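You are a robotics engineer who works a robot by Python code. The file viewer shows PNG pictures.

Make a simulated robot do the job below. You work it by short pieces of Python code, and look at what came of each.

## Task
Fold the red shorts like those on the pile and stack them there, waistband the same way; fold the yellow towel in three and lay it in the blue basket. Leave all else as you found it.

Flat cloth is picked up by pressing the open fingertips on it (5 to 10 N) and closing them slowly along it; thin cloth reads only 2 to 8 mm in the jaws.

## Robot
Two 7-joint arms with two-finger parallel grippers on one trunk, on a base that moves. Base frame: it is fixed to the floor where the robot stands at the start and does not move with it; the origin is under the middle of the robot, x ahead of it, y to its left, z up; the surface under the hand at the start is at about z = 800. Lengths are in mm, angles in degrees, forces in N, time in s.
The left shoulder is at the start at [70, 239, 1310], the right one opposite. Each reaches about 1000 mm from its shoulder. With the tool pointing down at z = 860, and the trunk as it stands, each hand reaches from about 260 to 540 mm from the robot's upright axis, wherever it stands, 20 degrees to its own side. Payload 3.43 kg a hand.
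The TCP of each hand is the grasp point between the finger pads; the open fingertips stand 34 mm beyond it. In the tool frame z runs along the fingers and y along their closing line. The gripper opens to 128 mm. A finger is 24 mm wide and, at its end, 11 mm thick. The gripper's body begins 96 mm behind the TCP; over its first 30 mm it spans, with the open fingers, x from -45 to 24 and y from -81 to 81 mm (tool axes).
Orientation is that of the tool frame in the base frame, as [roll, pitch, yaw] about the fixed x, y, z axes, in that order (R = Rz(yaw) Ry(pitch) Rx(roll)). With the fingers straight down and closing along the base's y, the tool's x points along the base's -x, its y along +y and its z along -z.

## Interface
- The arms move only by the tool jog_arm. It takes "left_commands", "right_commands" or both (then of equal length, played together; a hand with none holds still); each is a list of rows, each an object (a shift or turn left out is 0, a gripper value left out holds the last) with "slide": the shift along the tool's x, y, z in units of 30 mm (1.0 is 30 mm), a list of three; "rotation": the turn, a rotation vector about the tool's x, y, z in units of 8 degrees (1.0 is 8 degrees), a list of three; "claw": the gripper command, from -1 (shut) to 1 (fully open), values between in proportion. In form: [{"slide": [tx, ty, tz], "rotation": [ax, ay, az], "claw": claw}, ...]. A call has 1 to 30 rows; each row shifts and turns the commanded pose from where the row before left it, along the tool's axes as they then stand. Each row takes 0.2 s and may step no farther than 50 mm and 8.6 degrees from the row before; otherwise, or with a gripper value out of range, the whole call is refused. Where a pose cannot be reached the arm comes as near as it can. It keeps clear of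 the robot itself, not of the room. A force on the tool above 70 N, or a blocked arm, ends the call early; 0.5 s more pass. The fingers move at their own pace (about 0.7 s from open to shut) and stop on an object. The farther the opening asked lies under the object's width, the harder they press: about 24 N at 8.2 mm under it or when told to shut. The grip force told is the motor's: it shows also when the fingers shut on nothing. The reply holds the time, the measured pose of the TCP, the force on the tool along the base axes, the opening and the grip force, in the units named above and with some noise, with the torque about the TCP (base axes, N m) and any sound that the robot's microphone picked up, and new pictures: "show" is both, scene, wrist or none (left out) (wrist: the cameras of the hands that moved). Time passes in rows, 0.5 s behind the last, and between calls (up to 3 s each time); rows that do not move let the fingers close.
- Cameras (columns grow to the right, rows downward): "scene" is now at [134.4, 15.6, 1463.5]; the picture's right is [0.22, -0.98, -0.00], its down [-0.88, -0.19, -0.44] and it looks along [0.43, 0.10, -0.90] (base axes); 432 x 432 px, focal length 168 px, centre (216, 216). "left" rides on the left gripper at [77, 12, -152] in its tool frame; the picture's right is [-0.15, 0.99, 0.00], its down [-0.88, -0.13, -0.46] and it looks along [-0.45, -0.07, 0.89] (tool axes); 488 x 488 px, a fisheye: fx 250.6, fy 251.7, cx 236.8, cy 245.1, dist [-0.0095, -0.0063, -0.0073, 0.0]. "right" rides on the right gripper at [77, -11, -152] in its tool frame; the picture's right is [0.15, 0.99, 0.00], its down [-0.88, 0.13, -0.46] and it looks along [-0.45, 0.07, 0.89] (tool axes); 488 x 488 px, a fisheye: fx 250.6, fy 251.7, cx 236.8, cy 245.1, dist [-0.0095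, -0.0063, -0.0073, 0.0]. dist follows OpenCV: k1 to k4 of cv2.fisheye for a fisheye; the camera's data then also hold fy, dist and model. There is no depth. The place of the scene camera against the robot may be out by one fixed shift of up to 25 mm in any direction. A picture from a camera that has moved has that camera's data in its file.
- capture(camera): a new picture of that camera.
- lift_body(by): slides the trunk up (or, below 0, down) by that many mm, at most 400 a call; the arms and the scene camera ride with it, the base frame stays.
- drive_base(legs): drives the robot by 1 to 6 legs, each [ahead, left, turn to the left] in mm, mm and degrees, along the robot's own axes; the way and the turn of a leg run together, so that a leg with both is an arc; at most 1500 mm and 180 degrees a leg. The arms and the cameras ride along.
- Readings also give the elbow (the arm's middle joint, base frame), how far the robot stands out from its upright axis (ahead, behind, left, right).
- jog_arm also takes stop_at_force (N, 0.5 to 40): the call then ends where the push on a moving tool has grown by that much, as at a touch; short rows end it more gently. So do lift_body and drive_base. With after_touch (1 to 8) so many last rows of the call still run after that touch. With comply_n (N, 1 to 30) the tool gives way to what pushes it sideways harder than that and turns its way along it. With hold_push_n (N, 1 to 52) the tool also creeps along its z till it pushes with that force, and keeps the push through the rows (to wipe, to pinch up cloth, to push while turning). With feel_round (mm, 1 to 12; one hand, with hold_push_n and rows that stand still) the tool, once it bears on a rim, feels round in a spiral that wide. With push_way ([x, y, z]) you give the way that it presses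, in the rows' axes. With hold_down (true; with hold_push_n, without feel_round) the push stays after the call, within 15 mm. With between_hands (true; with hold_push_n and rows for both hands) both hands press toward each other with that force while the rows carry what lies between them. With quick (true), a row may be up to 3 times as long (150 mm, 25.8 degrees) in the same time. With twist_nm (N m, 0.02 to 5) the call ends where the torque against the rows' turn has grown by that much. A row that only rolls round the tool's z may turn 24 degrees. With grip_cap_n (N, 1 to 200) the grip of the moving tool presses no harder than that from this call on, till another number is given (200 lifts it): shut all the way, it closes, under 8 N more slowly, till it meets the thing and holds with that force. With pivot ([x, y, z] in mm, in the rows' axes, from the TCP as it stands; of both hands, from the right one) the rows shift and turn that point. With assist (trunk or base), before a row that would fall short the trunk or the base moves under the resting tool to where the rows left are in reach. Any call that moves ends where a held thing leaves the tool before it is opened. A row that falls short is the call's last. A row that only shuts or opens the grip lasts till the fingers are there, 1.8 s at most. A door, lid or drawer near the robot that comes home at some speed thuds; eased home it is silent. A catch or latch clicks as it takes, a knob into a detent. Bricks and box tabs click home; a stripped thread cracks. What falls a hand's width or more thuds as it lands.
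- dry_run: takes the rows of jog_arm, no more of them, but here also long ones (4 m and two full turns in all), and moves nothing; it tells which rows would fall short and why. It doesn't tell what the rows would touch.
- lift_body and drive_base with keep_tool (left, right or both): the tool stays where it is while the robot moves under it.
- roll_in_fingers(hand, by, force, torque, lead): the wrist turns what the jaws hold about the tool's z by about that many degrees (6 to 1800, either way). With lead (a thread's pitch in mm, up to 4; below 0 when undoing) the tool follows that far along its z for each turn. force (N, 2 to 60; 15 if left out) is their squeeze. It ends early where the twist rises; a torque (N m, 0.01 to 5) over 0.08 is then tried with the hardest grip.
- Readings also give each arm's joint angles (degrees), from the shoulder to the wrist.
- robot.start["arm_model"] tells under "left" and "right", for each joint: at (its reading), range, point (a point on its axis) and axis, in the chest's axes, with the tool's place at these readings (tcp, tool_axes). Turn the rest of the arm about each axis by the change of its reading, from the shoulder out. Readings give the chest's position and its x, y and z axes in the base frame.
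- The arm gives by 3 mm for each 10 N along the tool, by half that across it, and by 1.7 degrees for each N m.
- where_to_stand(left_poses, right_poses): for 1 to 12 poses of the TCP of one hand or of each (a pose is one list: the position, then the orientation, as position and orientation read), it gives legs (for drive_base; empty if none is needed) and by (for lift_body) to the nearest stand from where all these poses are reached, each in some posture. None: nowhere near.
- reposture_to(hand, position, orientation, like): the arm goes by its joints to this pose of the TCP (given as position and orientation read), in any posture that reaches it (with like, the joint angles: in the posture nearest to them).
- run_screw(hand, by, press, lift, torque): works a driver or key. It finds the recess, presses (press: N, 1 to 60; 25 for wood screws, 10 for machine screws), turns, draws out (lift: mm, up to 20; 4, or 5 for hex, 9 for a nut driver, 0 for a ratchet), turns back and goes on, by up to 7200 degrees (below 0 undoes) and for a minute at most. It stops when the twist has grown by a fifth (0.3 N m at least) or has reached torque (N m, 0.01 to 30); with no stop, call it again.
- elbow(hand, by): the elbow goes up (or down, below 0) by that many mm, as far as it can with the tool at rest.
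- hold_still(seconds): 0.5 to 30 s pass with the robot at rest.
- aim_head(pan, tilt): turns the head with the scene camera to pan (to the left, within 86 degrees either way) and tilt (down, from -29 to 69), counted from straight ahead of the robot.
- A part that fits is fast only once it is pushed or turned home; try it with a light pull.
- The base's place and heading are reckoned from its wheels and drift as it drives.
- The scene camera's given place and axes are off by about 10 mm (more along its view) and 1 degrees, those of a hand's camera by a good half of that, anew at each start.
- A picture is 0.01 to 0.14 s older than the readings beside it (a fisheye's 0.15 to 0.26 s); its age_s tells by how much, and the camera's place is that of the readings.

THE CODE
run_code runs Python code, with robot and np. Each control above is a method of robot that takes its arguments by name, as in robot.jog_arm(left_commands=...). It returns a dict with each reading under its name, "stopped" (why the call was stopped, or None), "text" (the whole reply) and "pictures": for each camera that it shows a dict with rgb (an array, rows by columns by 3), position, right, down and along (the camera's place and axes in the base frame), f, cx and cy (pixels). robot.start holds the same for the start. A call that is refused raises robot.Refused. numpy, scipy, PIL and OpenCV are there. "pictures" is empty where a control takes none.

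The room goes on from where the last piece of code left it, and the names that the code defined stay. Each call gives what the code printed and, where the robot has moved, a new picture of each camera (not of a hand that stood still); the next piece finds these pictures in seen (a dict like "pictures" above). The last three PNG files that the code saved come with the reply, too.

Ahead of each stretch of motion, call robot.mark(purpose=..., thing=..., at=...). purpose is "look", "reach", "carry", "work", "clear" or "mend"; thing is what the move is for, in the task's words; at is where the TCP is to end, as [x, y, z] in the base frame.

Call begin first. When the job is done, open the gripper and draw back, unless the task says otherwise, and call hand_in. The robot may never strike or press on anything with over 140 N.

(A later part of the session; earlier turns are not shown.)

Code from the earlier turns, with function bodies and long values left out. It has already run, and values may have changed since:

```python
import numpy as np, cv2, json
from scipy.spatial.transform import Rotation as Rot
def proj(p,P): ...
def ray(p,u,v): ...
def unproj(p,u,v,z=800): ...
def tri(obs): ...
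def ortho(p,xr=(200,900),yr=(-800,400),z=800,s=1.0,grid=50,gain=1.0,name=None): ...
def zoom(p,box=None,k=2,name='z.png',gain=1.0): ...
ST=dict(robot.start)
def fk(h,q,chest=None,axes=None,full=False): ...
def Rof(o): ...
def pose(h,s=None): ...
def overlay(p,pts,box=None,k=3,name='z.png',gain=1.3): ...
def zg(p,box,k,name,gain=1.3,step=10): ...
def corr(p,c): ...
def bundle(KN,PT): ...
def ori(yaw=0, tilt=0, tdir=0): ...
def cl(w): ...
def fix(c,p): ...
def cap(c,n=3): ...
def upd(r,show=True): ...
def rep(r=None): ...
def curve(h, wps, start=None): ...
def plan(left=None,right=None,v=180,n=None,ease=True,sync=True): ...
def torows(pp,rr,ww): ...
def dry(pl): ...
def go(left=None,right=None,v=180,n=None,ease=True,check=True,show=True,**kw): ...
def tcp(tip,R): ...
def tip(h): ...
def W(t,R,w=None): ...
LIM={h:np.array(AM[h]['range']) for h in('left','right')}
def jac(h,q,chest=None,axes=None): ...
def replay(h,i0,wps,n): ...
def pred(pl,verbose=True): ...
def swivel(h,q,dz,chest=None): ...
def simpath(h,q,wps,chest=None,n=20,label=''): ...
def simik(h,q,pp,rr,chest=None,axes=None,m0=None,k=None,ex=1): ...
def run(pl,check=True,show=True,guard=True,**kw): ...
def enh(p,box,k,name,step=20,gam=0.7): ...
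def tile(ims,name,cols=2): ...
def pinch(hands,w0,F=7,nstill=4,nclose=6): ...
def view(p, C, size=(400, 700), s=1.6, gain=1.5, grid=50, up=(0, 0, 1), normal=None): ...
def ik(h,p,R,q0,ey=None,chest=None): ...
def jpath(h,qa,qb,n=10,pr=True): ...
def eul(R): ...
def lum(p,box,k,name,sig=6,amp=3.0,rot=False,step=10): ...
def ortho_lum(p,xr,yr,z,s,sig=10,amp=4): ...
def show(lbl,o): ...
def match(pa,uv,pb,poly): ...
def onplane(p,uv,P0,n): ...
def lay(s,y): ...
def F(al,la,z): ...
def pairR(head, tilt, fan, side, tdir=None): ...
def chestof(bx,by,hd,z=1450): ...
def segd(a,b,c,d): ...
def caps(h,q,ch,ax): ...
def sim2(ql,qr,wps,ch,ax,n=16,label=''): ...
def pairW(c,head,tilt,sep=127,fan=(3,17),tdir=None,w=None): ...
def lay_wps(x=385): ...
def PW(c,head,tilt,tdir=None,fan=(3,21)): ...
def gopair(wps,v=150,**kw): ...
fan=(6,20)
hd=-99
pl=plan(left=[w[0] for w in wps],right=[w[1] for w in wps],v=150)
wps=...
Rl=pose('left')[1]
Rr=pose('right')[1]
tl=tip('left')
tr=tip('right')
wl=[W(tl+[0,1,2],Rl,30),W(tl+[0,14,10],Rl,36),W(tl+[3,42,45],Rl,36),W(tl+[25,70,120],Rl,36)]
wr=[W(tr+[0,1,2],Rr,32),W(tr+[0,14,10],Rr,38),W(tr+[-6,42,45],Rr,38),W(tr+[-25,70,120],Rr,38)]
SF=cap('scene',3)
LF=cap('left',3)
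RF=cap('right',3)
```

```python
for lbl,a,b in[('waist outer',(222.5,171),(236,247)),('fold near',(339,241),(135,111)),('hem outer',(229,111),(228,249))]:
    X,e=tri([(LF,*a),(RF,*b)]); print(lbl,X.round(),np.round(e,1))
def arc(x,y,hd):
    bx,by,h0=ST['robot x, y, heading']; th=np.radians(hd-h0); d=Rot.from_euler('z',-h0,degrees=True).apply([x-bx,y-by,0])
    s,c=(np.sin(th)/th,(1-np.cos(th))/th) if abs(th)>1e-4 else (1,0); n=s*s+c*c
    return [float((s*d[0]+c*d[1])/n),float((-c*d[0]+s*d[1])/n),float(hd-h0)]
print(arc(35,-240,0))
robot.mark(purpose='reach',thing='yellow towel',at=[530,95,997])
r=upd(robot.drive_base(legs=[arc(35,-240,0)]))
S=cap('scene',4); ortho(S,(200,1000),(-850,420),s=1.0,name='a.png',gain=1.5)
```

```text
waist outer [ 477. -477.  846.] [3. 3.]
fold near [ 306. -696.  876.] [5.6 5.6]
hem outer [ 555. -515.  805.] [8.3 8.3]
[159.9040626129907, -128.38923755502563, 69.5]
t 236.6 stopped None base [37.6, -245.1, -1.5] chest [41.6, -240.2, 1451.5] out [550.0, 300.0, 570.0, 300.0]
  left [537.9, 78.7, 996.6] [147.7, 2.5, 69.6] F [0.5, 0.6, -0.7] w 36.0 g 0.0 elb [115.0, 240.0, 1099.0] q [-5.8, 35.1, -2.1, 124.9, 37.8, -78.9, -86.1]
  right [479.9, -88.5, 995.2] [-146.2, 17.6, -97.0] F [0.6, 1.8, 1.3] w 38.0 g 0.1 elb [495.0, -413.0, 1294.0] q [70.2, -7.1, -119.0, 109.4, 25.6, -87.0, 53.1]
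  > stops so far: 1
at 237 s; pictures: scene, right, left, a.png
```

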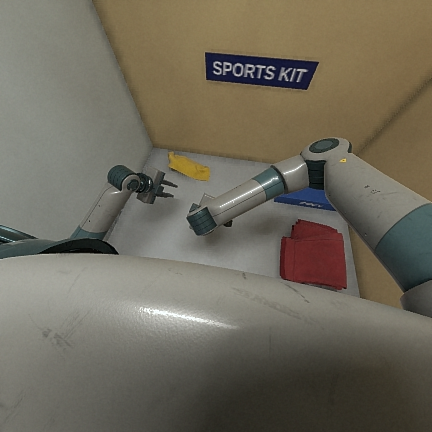

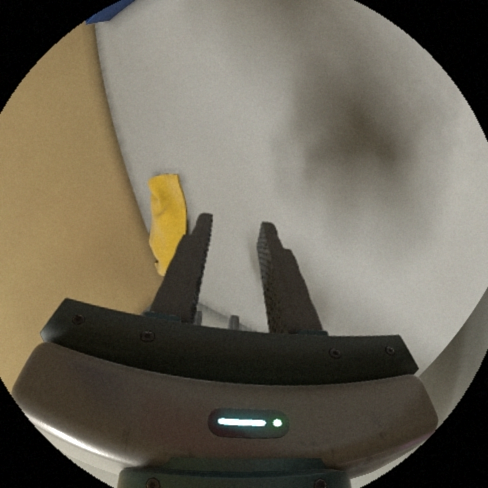

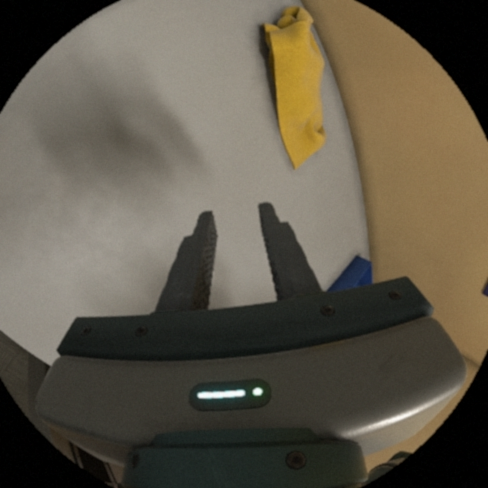

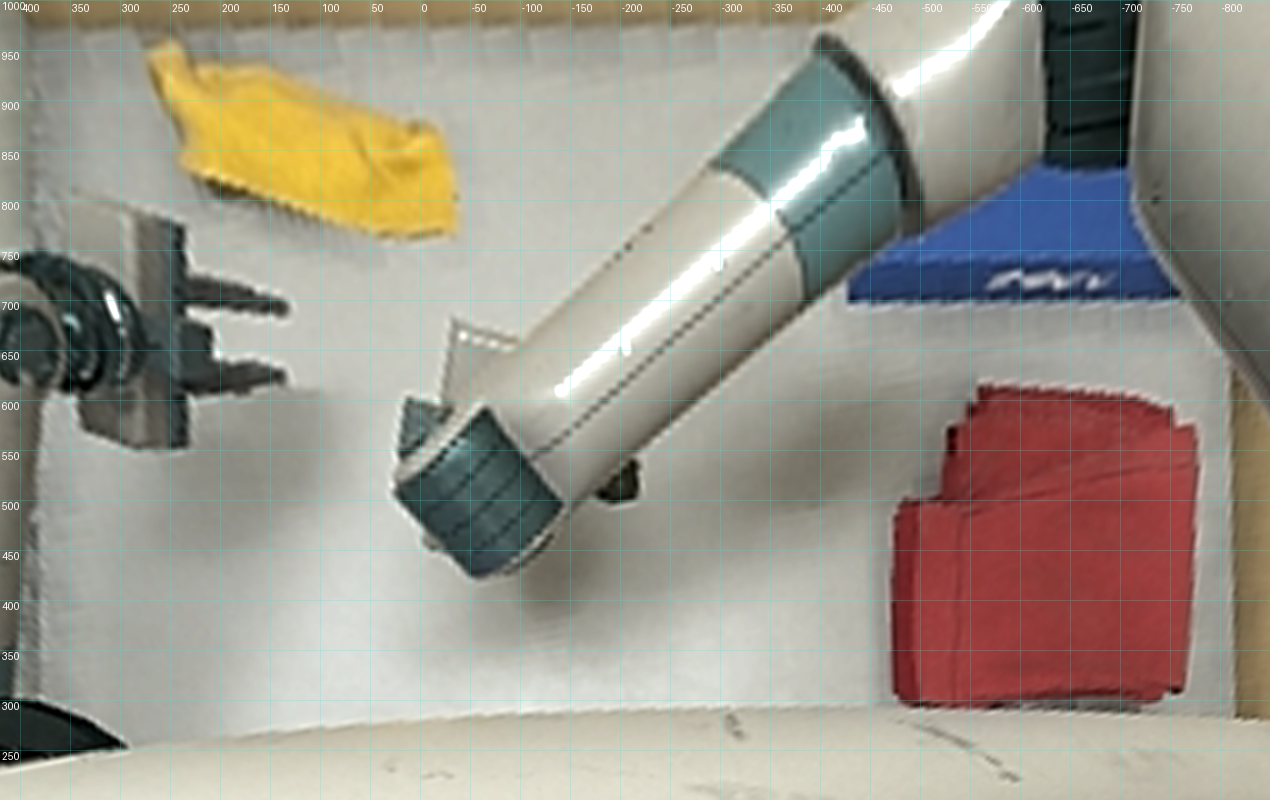

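```python
Rl=ori(-85,30,10); Rr=ori(80,32,20)
for dz in(0,-30,-50):
    q=swivel('left',ST['left_joint angles'],dz); print(dz,jac('left',q)[3][3].round())
    q=simpath('left',q,[W([660,120,940],ori(-95,34,5)),W([775,200,905],Rl),W([825,215,830],Rl)],n=12)
    simpath('left',q,[W([740,130,1000],ori(-85,40,5)),W([720,0,1340],ori(-80,62,0))],n=14,label='   lift')
q=simpath('right',ST['right_joint angles'],[W([715,-35,900],Rr),W([768,-15,808],Rr)],n=10)
simpath('right',q,[W([700,-130,1000],ori(80,40,15)),W([720,-270,1340],ori(80,62,0))],n=14,label='   lift')
print(dry(plan(right=[W([715,-35,900],Rr),W([768,-15,803],Rr)])))
```

```text
0 [ 115.  243. 1097.]
 left elbow y 144.0 227.0 zmin 1075.0 end [ 365.  144. 1136.] q [ 34.  21.  -9.  49.  20. -53. -90.] margin [ 64.  44. 138.  23. 132.  36.  82.]
   lift left elbow y 109.0 168.0 zmin 1082.0 end [ 404.  109. 1156.] q [  40.   17.  -11.  134.   10. -109.  -60.] margin [ 82.  40. 136.  10. 145.   6.  87.]
-30 [ 112.  193. 1068.]
 left elbow y 127.0 179.0 zmin 1055.0 end [ 367.  127. 1130.] q [ 33.  18.  -1.  49.  16. -54. -95.] margin [ 64.  41. 144.  23. 134.  31.  77.]
   lift left elbow y 62.0 132.0 zmin 1067.0 end [ 405.   62. 1143.] q [  39.   10.   -5.  134.    6. -110.  -69.] margin [ 82.  33. 142.  10. 149.   5.  81.]
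-50 [ 116.  146. 1047.]
 left elbow y 105.0 134.0 zmin 1042.0 end [ 369.  111. 1126.] q [ 34.  16.   6.  49.  11. -55. -99.] margin [ 65.  37. 139.  23. 137.  27.  72.]
   lift left elbow y 16.0 108.0 zmin 1059.0 end [ 405.   16. 1138.] q [  39.    3.   -1.  134.    2. -110.  -77.] margin [ 82.  26. 139.  10. 153.   5.  76.]
 right elbow y -418.0 -223.0 zmin 1220.0 end [ 354. -223. 1220.] q [  49.  -34. -114.   -5.   69.  -26.  -27.] margin [ 97. -11.  30.  -7.  95.  35. 124.]
   lift right elbow y -155.0 -63.0 zmin 1269.0 end [ 213.  -65. 1455.] q [  92.  -72.  -90. -102.  132.  -43. -131.] margin [  78.  -50.   50. -104.   27.   72.   41.]
right hand would fall short: row 10, 11, 12 (row 10: the arm would meet the robot's body; short by 10.0 mm and 0.0 degrees; the last pose is in reach with the trunk moved by -200.0 mm; with assist the robot looks for a place from which the rows are in reach)
at 237 s; pictures: scene
```

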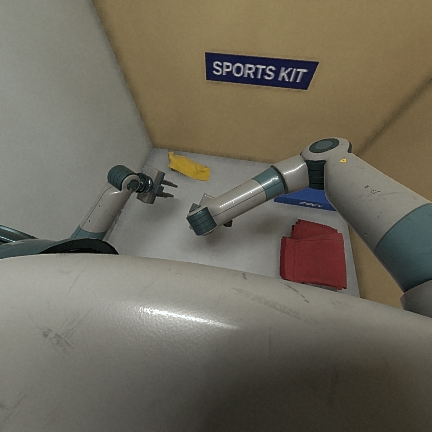

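```python
from PIL import Image
ps=cap('scene',4); pl_=cap('left',4); pr_=cap('right',4)
for nm,p in (('s',ps),('l',pl_),('r',pr_)):
    im=np.clip(p['rgb'],0,255).astype(np.uint8)
    Image.fromarray(im).resize((im.shape[1]*2,im.shape[0]*2),Image.LANCZOS).save(f'cur_{nm}.png')
rep()
```

```text
t 236.6 stopped None base [37.6, -245.1, -1.5] chest [41.6, -240.2, 1451.5] out [550.0, 300.0, 570.0, 300.0]
  left [537.9, 78.7, 996.6] [147.7, 2.5, 69.6] F [0.5, 0.6, -0.7] w 36.0 g 0.0 elb [115.0, 240.0, 1099.0] q [-5.8, 35.1, -2.1, 124.9, 37.8, -78.9, -86.1]
  right [479.9, -88.5, 995.2] [-146.2, 17.6, -97.0] F [0.6, 1.8, 1.3] w 38.0 g 0.1 elb [495.0, -413.0, 1294.0] q [70.2, -7.1, -119.0, 109.4, 25.6, -87.0, 53.1]
at 237 s; pictures: cur_s.png, cur_l.png, cur_r.png
```

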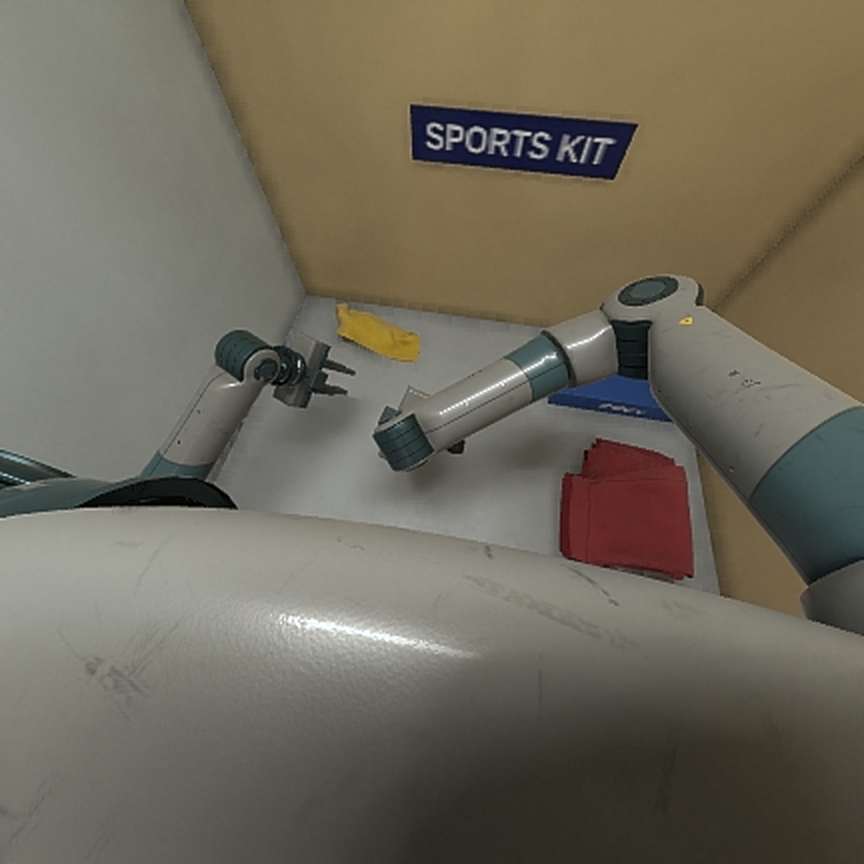

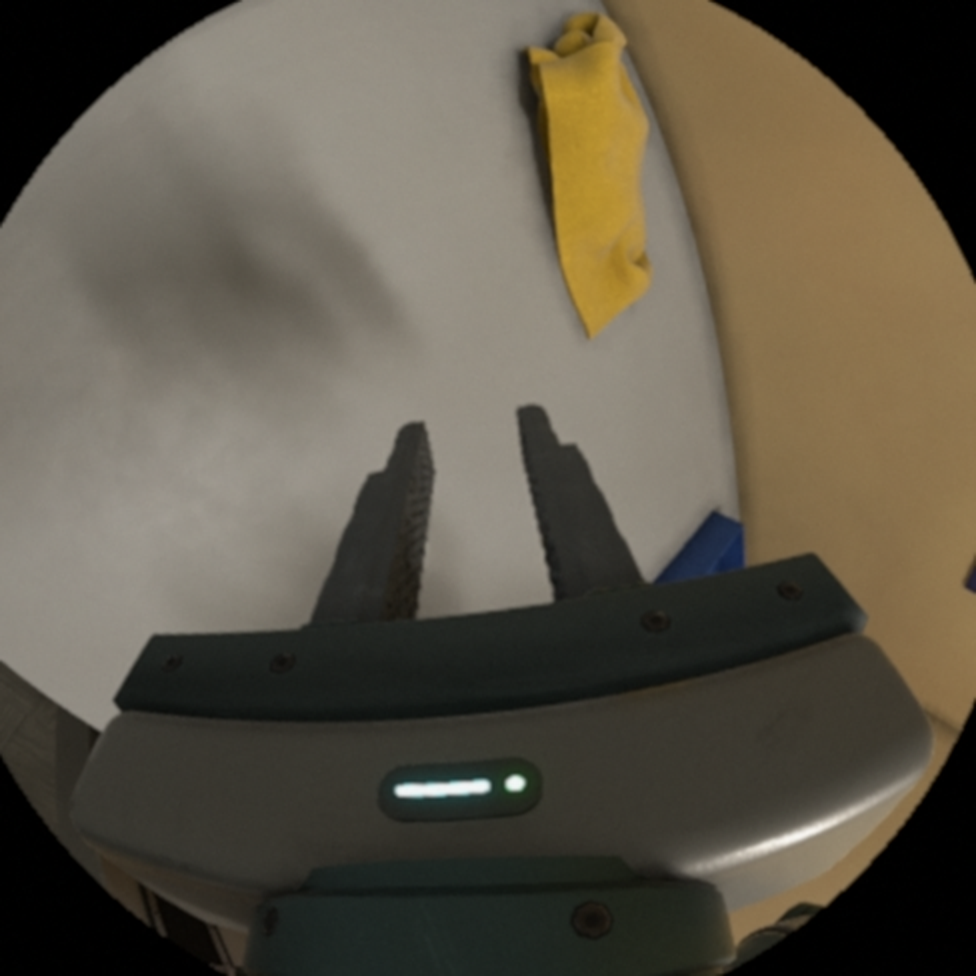

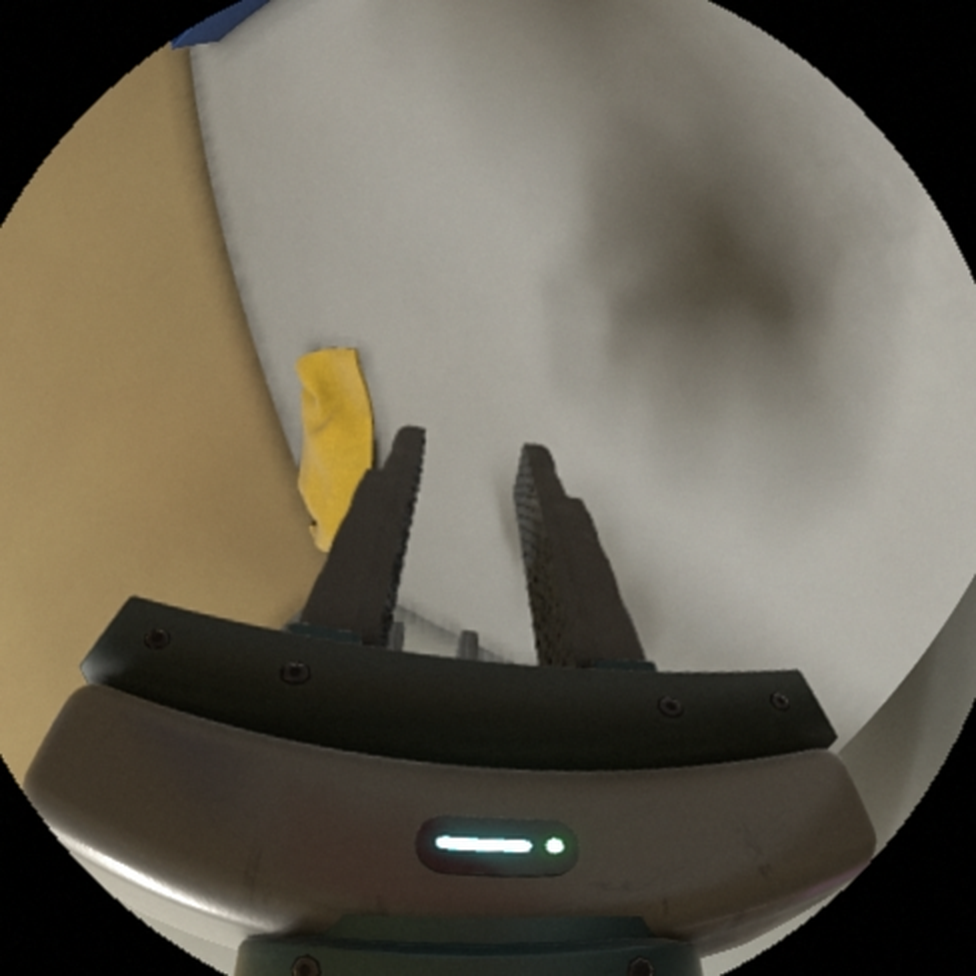

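```python
zg(pl_,(245,0,345,180),6,'a.png',1.2)
zg(pr_,(130,160,210,290),8,'b.png',1.1)
zg(ps,(158,140,222,190),14,'c.png',1.3)
```

```text
at 237 s; pictures: a.png, b.png, c.png
```

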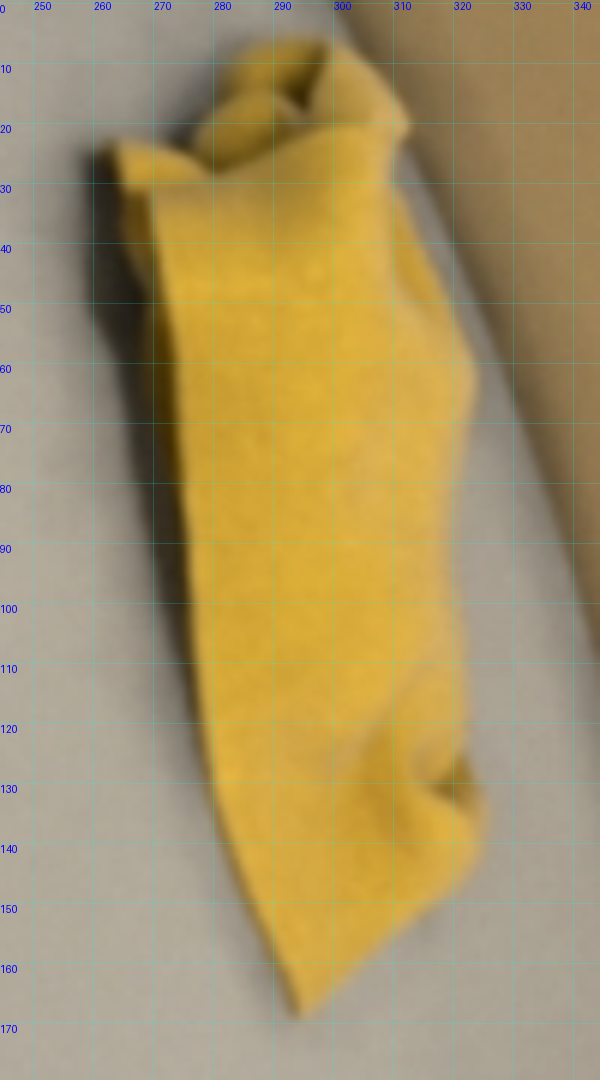

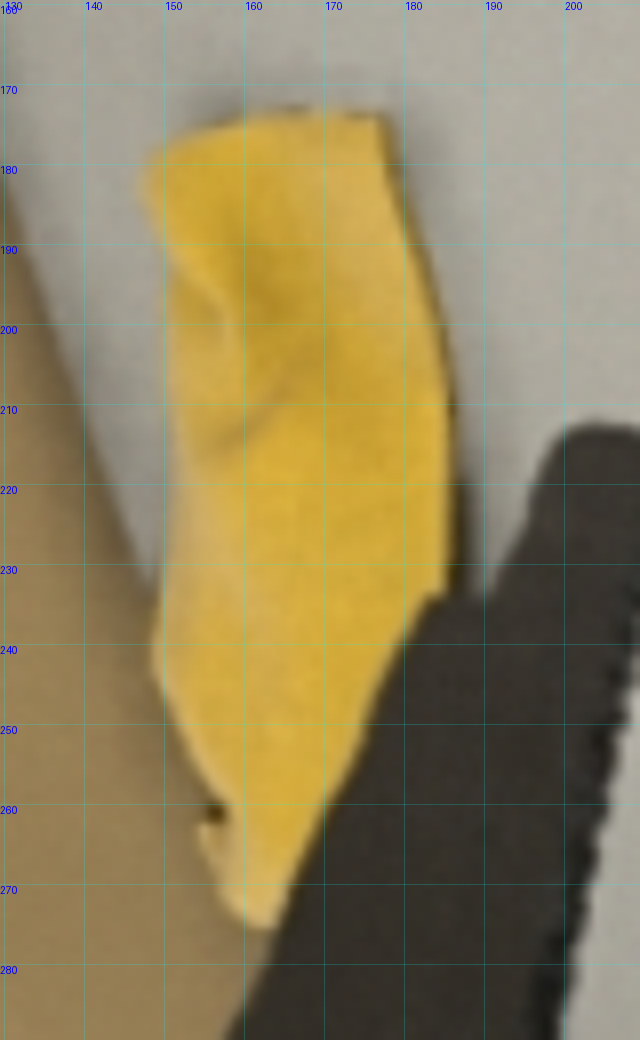

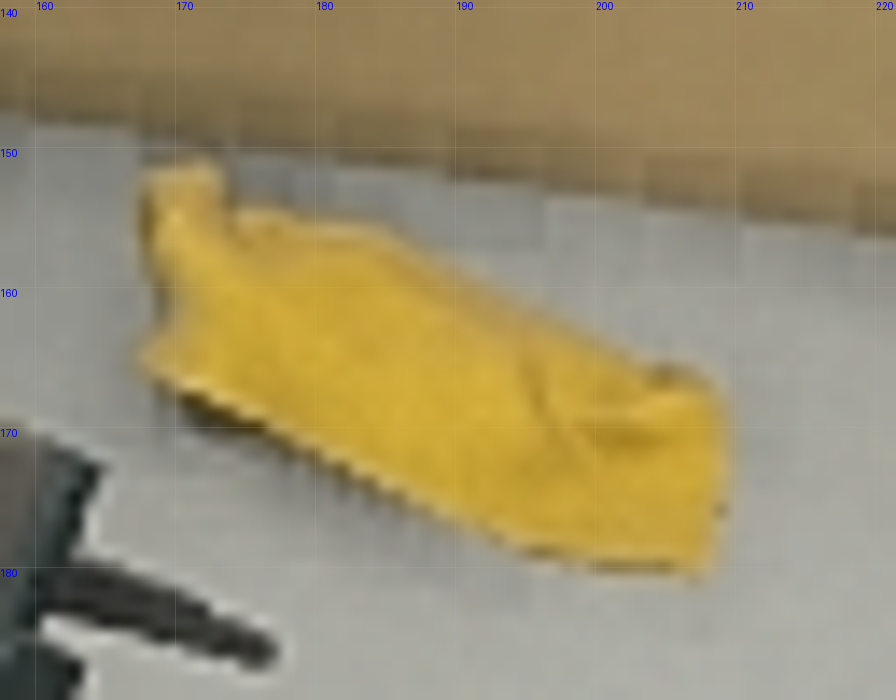

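```python
print('A',tri([(pl_,293.5,168.5),(pr_,177,173.5)]),unproj(pl_,293.5,168.5,803),unproj(pr_,177,173.5,803),unproj(ps,207.5,180.3,803))
print('B',tri([(pl_,269.5,31.5),(ps,169.5,166.5)]))
for z in (820,830,840,850): print(z,unproj(pl_,269.5,31.5,z).round(),unproj(pl_,263.5,24,z).round())
for h in('left','right'):
    p,T,pts,ax=fk(h,ST[h+'_joint angles'],None,None,True); print(h,[x.round().tolist() for x in (pts[1],pts[3],pts[5],p)])
print(LIM['left'],LIM['right'])
ch0=np.array(ST['chest position'])
for dz in (0,-100,-150,-200,-250,-300):
    for fan in (20,30,40):
        R=pairR(-5,5,fan,-1); p,T,pts,ax=fk('right',ST['right_joint angles'],ch0+[0,0,dz],None,True)
        L=np.linalg.norm(pts[5]-p)+34
        w=np.array([778,-15,803])-L*R[:,2]; print(dz,fan,round(np.linalg.norm(w-pts[1])),end=' | ')
    print()
```

```text
A (array([763.2747639 , -35.35428056, 802.64104948]), [np.float64(2.901734212945605), np.float64(2.9017342129457564)]) [759.41365154 -33.04929953 803.        ] [767.3462583  -35.18765766 803.        ] [766.82658392 -34.23485328 803.        ]
B (array([812.65149289, 213.83276269, 819.06350101]), [np.float64(0.010736592211735223), np.float64(0.010736592211727965)])
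820 [812. 214. 820.] [807. 230. 820.]
830 [801. 213. 830.] [797. 228. 830.]
840 [791. 211. 840.] [787. 226. 840.]
850 [781. 210. 850.] [777. 225. 850.]
left [[112.0, -1.0, 1451.0], [115.0, 243.0, 1097.0], [418.0, 132.0, 1197.0], [535.0, 80.0, 999.0]]
right [[100.0, -480.0, 1453.0], [494.0, -408.0, 1295.0], [337.0, -130.0, 1184.0], [476.0, -87.0, 997.0]]
[[ -66.  170.]
 [ -23.  147.]
 [-147.  147.]
 [   2.  144.]
 [-164.  164.]
 [-115.  115.]
 [-172.  172.]] [[ -66.  170.]
 [ -23.  147.]
 [-147.  147.]
 [   2.  144.]
 [-164.  164.]
 [-115.  115.]
 [-172.  172.]]
0 20 847 | 0 30 837 | 0 40 836 | 
-100 20 805 | -100 30 792 | -100 40 787 | 
-150 20 788 | -150 30 773 | -150 40 767 | 
-200 20 773 | -200 30 757 | -200 40 749 | 
-250 20 762 | -250 30 745 | -250 40 734 | 
-300 20 754 | -300 30 735 | -300 40 722 |
at 237 s; pictures: none, as the robot has not moved
```

```python
ql=np.array(ST['left_joint angles']); qr=np.array(ST['right_joint angles'])
RA=pairR(-5,5,30,-1); RB=ori(-88,30,10)
def rel(P,R,ch_from,ax_from,ch_to,ax_to):
    # pose rides along from one chest frame to another
    M=np.array(ax_to).T@np.array(ax_from)
    return ch_to+M@(np.array(P)-ch_from),M@R
for (bx,by,hd,z) in [(37.6,-245,-1.5,1250),(37.6,-245,-1.5,1220),(37.6,-245,8,1300),(37.6,-245,15,1330),(37.6,-200,8,1330),(37.6,-200,-1.5,1280)]:
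    ch,ax=chestof(bx,by,hd,z); ch=ch+[0,5,0]
    p,T,pts,_=fk('right',qr,ch,ax,True); L=np.linalg.norm(pts[5]-p)+34
    d=np.linalg.norm(np.array([778,-15,803])-L*RA[:,2]-pts[1])
    wps=[(W([770,205,900],RB),W([760,-20,880],RA)),(W([815,205,830],RB),W([778,-15,803],RA))]
    a,b=sim2(ql,qr,wps,ch,ax,20,f'{bx,by,hd,z} d={d:.0f}')
    print('    ',a.round(),b.round(),fk('left',a,ch,ax,True)[2][3].round(),fk('right',b,ch,ax,True)[2][3].round())
```

```text
(37.6, -245, -1.5, 1250) d=757 | l ey 210..269 ez 904 marg 19(J4) | r ey -460..-350 ez 1117 marg 8(J2) | gap 137
     [ 35.  31. -13.  81.  27. -82. -81.] [ 71. -15. -91.  29.  98. -52. -52.] [359. 210. 968.] [ 489. -350. 1122.]
(37.6, -245, -1.5, 1220) d=750 | l ey 226..277 ez 875 marg 18(J6) | r ey -463..-367 ez 1090 marg 11(J2) | gap 137
     [ 38.  34. -16.  83.  30. -85. -78.] [ 74. -12. -91.  35.  97. -53. -47.] [364. 226. 957.] [ 499. -367. 1107.]
(37.6, -245, 8, 1300) d=735 | l ey 177..255 ez 947 marg 21(J4) | r ey -439..-354 ez 1157 marg 19(J2) | gap 138
     [ 42.  19. -20.  67.  22. -74. -86.] [  71.    1. -100.   44.  100.  -42.  -42.] [ 347.  177. 1017.] [ 535. -383. 1157.]
(37.6, -245, 15, 1330) d=719 | l ey 154..247 ez 971 marg 21(J4) | r ey -427..-301 ez 1189 marg 20(J2) | gap 139
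     [ 47.  10. -24.  53.  20. -66. -90.] [  72.   10. -107.   51.  103.  -35.  -37.] [ 345.  154. 1062.] [ 566. -390. 1189.]
(37.6, -200, 8, 1330) d=728 | l ey 193..294 ez 973 marg 21(J4) | r ey -419..-313 ez 1180 marg 20(J2) | gap 138
     [ 40.  15. -21.  66.  18. -72. -83.] [  70.    5. -105.   47.  105.  -38.  -45.] [ 346.  193. 1030.] [ 538. -372. 1180.]
(37.6, -200, -1.5, 1280) d=748 | l ey 226..295 ez 931 marg 20(J4) | r ey -437..-352 ez 1139 marg 15(J2) | gap 136
     [ 34.  27. -14.  82.  22. -81. -78.] [ 70.  -8. -95.  36. 101. -48. -52.] [358. 226. 978.] [ 497. -352. 1139.]
at 237 s; pictures: none, as the robot has not moved
```

```python
RA=pairR(-5,5,35,-1); RB=ori(-88,35,10)
pl=plan(left=[W([735,205,1110],RB,40)],right=[W([755,-30,1105],RA,40)],v=200)
res=pred(pl); print(dry(pl), len(pl['left'][0]))
ch,ax=chestof(37.6,-245,-1.5,1231); ch=ch+[0,5,0]
a,b=sim2(res['left'][0][-1],res['right'][0][-1],[(W([815,205,830],RB),W([778,-15,803],RA))],ch,ax,20,'down')
print(a.round(),b.round(),fk('left',a,ch,ax,True)[2][3].round(),fk('right',b,ch,ax,True)[2][3].round())
```

```text
left elbow y 244.0 248.0 zmin 1098.0 end [ 300.  245. 1153.] q [ 26.  36.  -5. 107.  28. -94. -76.] margin [ 62.  58. 142.  19. 126.  21.  87.]
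right elbow y -482.0 -418.0 zmin 1302.0 end [ 525. -451. 1392.] q [ 82.  -1. -98.  60. 102. -46. -33.] margin [ 85.  17.  30.  35.  62.  31. 121.]
every row is in reach 11
down | l ey 208..243 ez 934 marg 21(J6) | r ey -449..-385 ez 1110 marg 13(J2) | gap 192
[ 33.  31. -10.  86.  24. -81. -81.] [ 73. -10. -95.  37. 105. -47. -51.] [345. 208. 937.] [ 501. -385. 1110.]
at 237 s; pictures: scene
```

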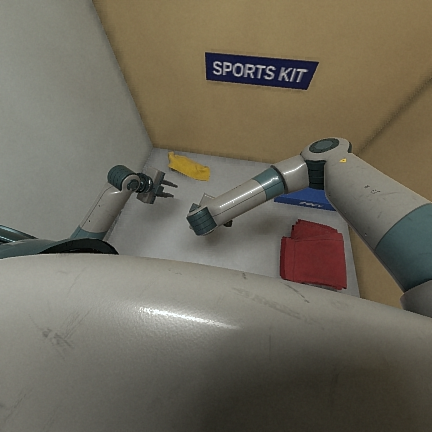

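```python
robot.mark(purpose='reach',thing='yellow towel',at=[755,-30,1105])
r=run(pl)
L1=cap('left',4); R1=cap('right',4); S1=cap('scene',4)
a=ortho(L1,(700,980),(-80,320),820,2.2,50,1.2); b=ortho(R1,(700,980),(-80,320),810,2.2,50,1.1); tile([a,b],'o.png',1)
```

```text
t 239.3 stopped None base [37.4, -245.1, -1.5] chest [43.0, -241.1, 1451.2] out [760.0, 300.0, 580.0, 300.0]
  left [715.2, 200.2, 1138.8] [145.4, -4.5, 93.2] F [0.0, 0.5, -1.4] w 39.0 g 0.0 elb [299.0, 243.0, 1155.0] q [25.9, 36.6, -4.3, 107.3, 29.0, -94.4, -75.6]
  right [750.8, -51.0, 1133.3] [-173.8, 35.0, -91.5] F [-0.6, 0.6, 1.1] w 38.0 g 0.2 elb [525.0, -460.0, 1386.0] q [81.6, -0.4, -96.0, 60.8, 98.8, -47.2, -32.2]
  > left joints allow a turn about the tool's z of: [120.0, -280.0]
  > right joints allow a turn about the tool's z of: [230.0, -130.0]
  > stops so far: 1
at 239 s; pictures: scene, right, left, o.png
```

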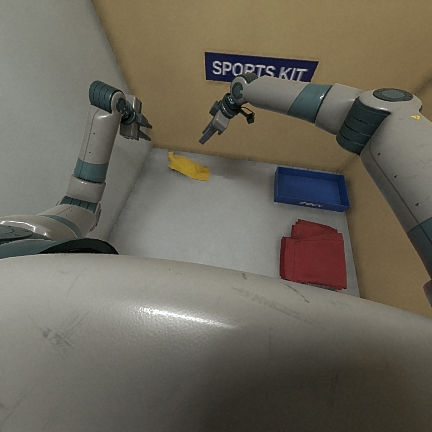

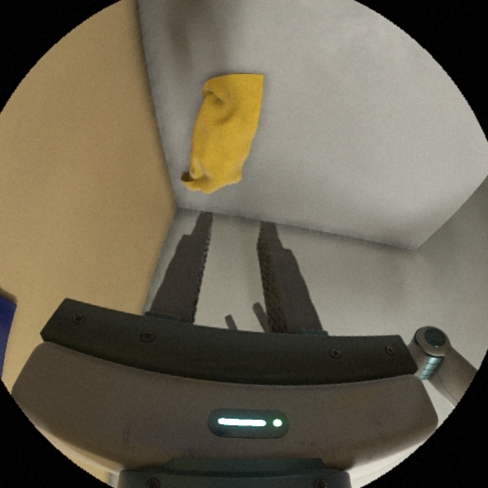

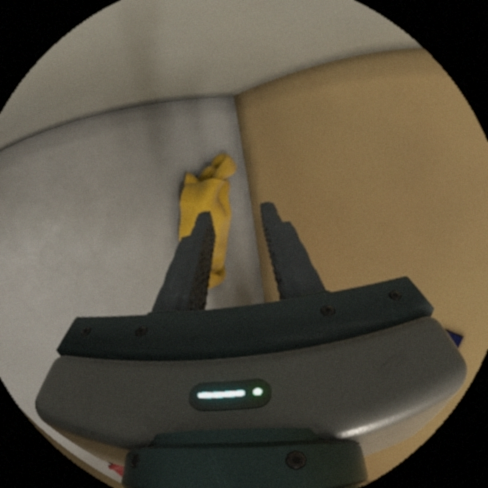

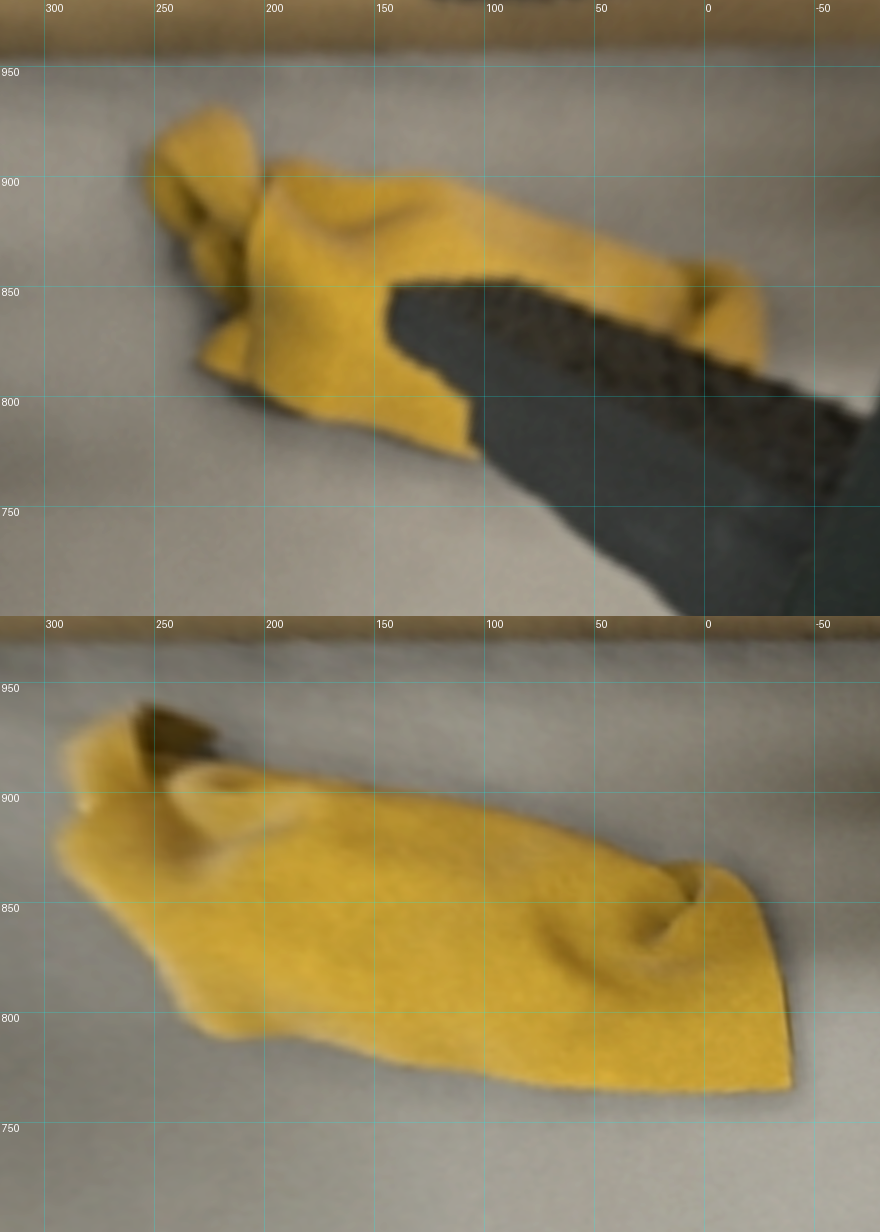

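```python
robot.mark(purpose='reach',thing='yellow towel',at=[751,-51,918])
r=upd(robot.lift_body(by=-215,stop_at_force=None) if False else robot.lift_body(by=-215))
L2=cap('left',5); R2=cap('right',5); S2=cap('scene',4)
zoom(L2,(130,60,380,310),4,'a.png',1.4); zoom(R2,(110,50,360,300),4,'b.png',1.1)
```

```text
t 242.5 stopped None base [37.5, -245.1, -1.5] chest [42.1, -241.4, 1236.7] out [760.0, 300.0, 570.0, 300.0]
  left [716.0, 199.8, 925.1] [145.4, -4.5, 93.2] F [0.3, 0.6, -1.0] w 39.0 g 0.0 elb [301.0, 242.0, 941.0] q [26.1, 36.4, -4.3, 107.1, 28.8, -94.4, -75.8]
  right [750.4, -51.2, 918.8] [-173.9, 34.8, -91.6] F [-0.3, 0.4, 1.1] w 38.0 g 0.0 elb [525.0, -459.0, 1172.0] q [81.7, -0.5, -96.2, 60.5, 99.2, -47.2, -32.3]
  > stops so far: 1
at 243 s; pictures: scene, right, left, a.png, b.png
```

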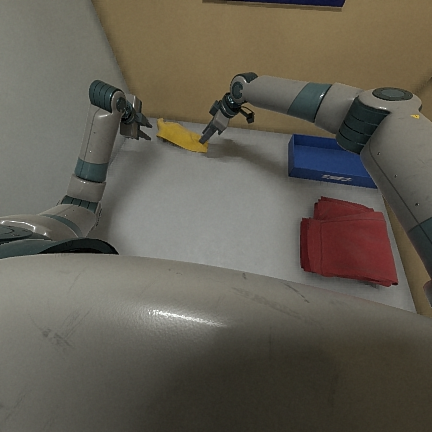

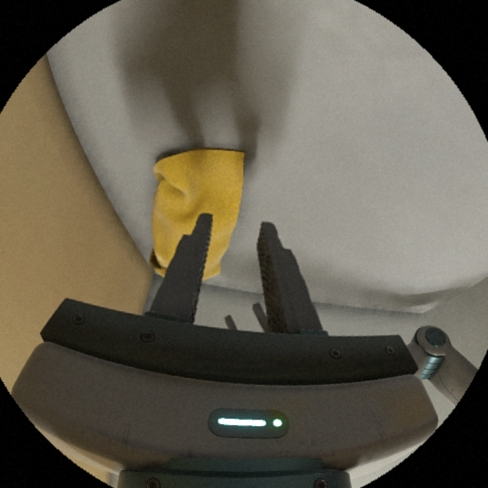

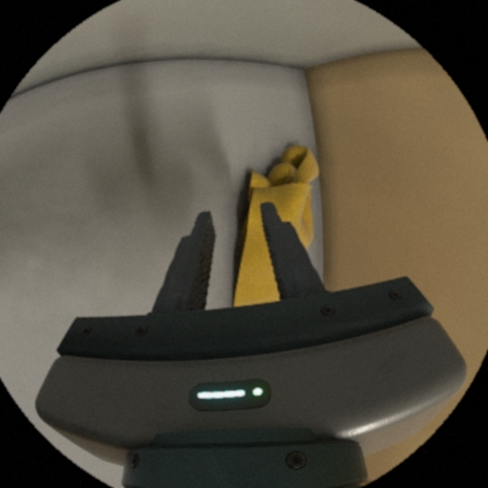

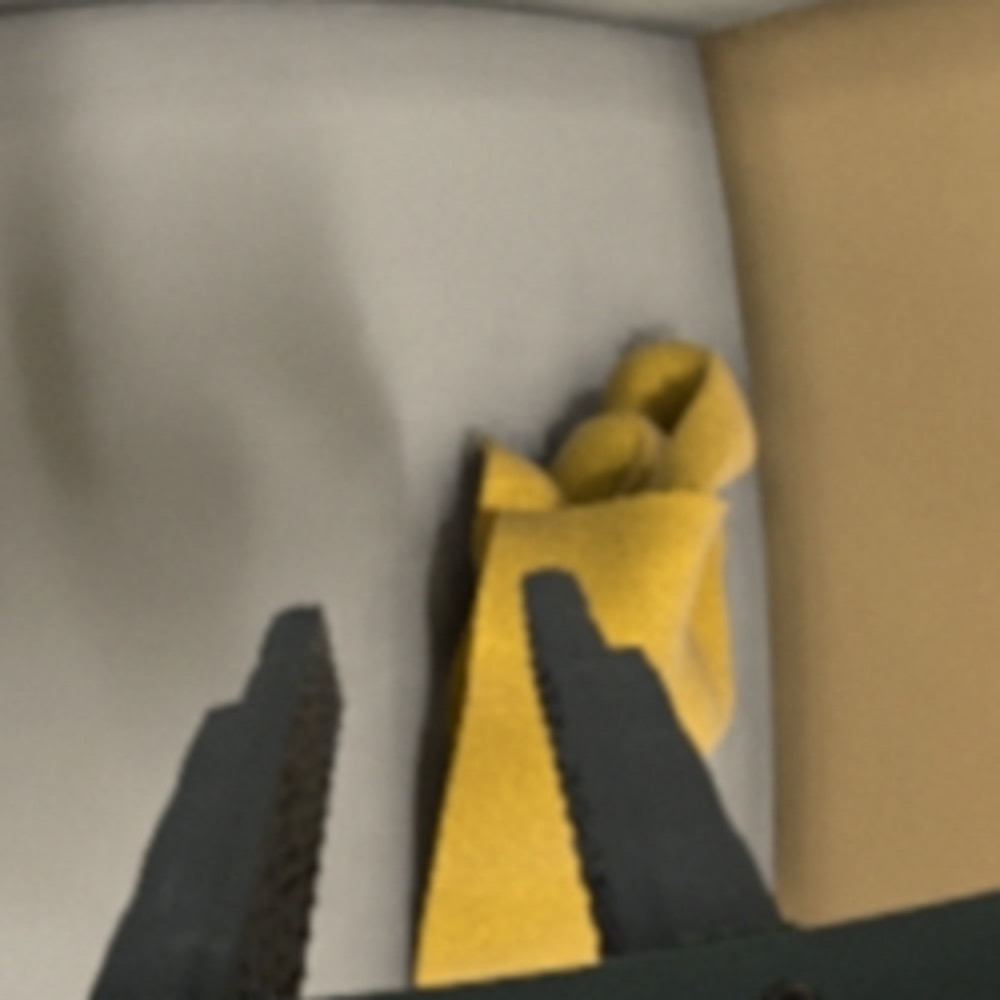

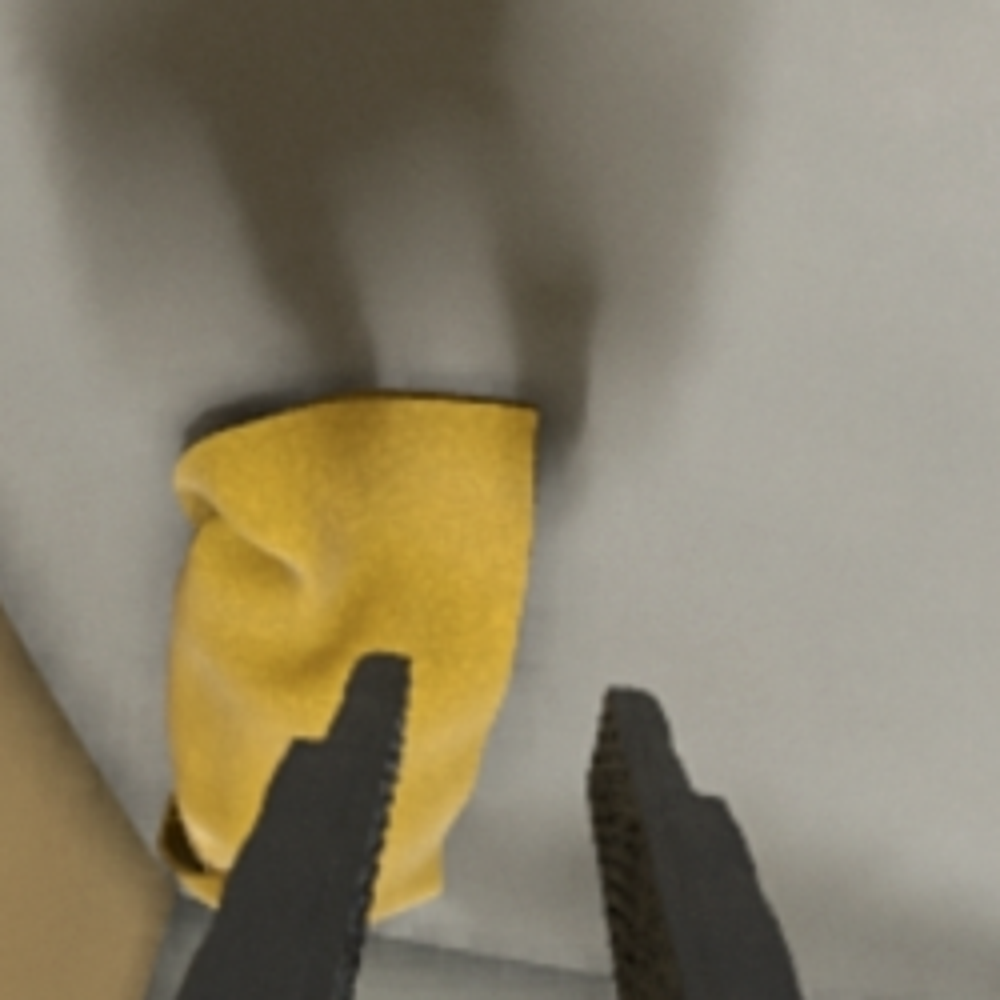

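```python
L2=cap('left',10); S2=cap('scene',10)
a=zg(L2,(235,140,325,230),10,'a.png',1.5); b=zg(L1,(170,145,245,220),12,'b.png',1.5); c=zg(S2,(148,110,215,160),14,'c.png',1.5)
```

```text
at 243 s; pictures: a.png, b.png, c.png
```

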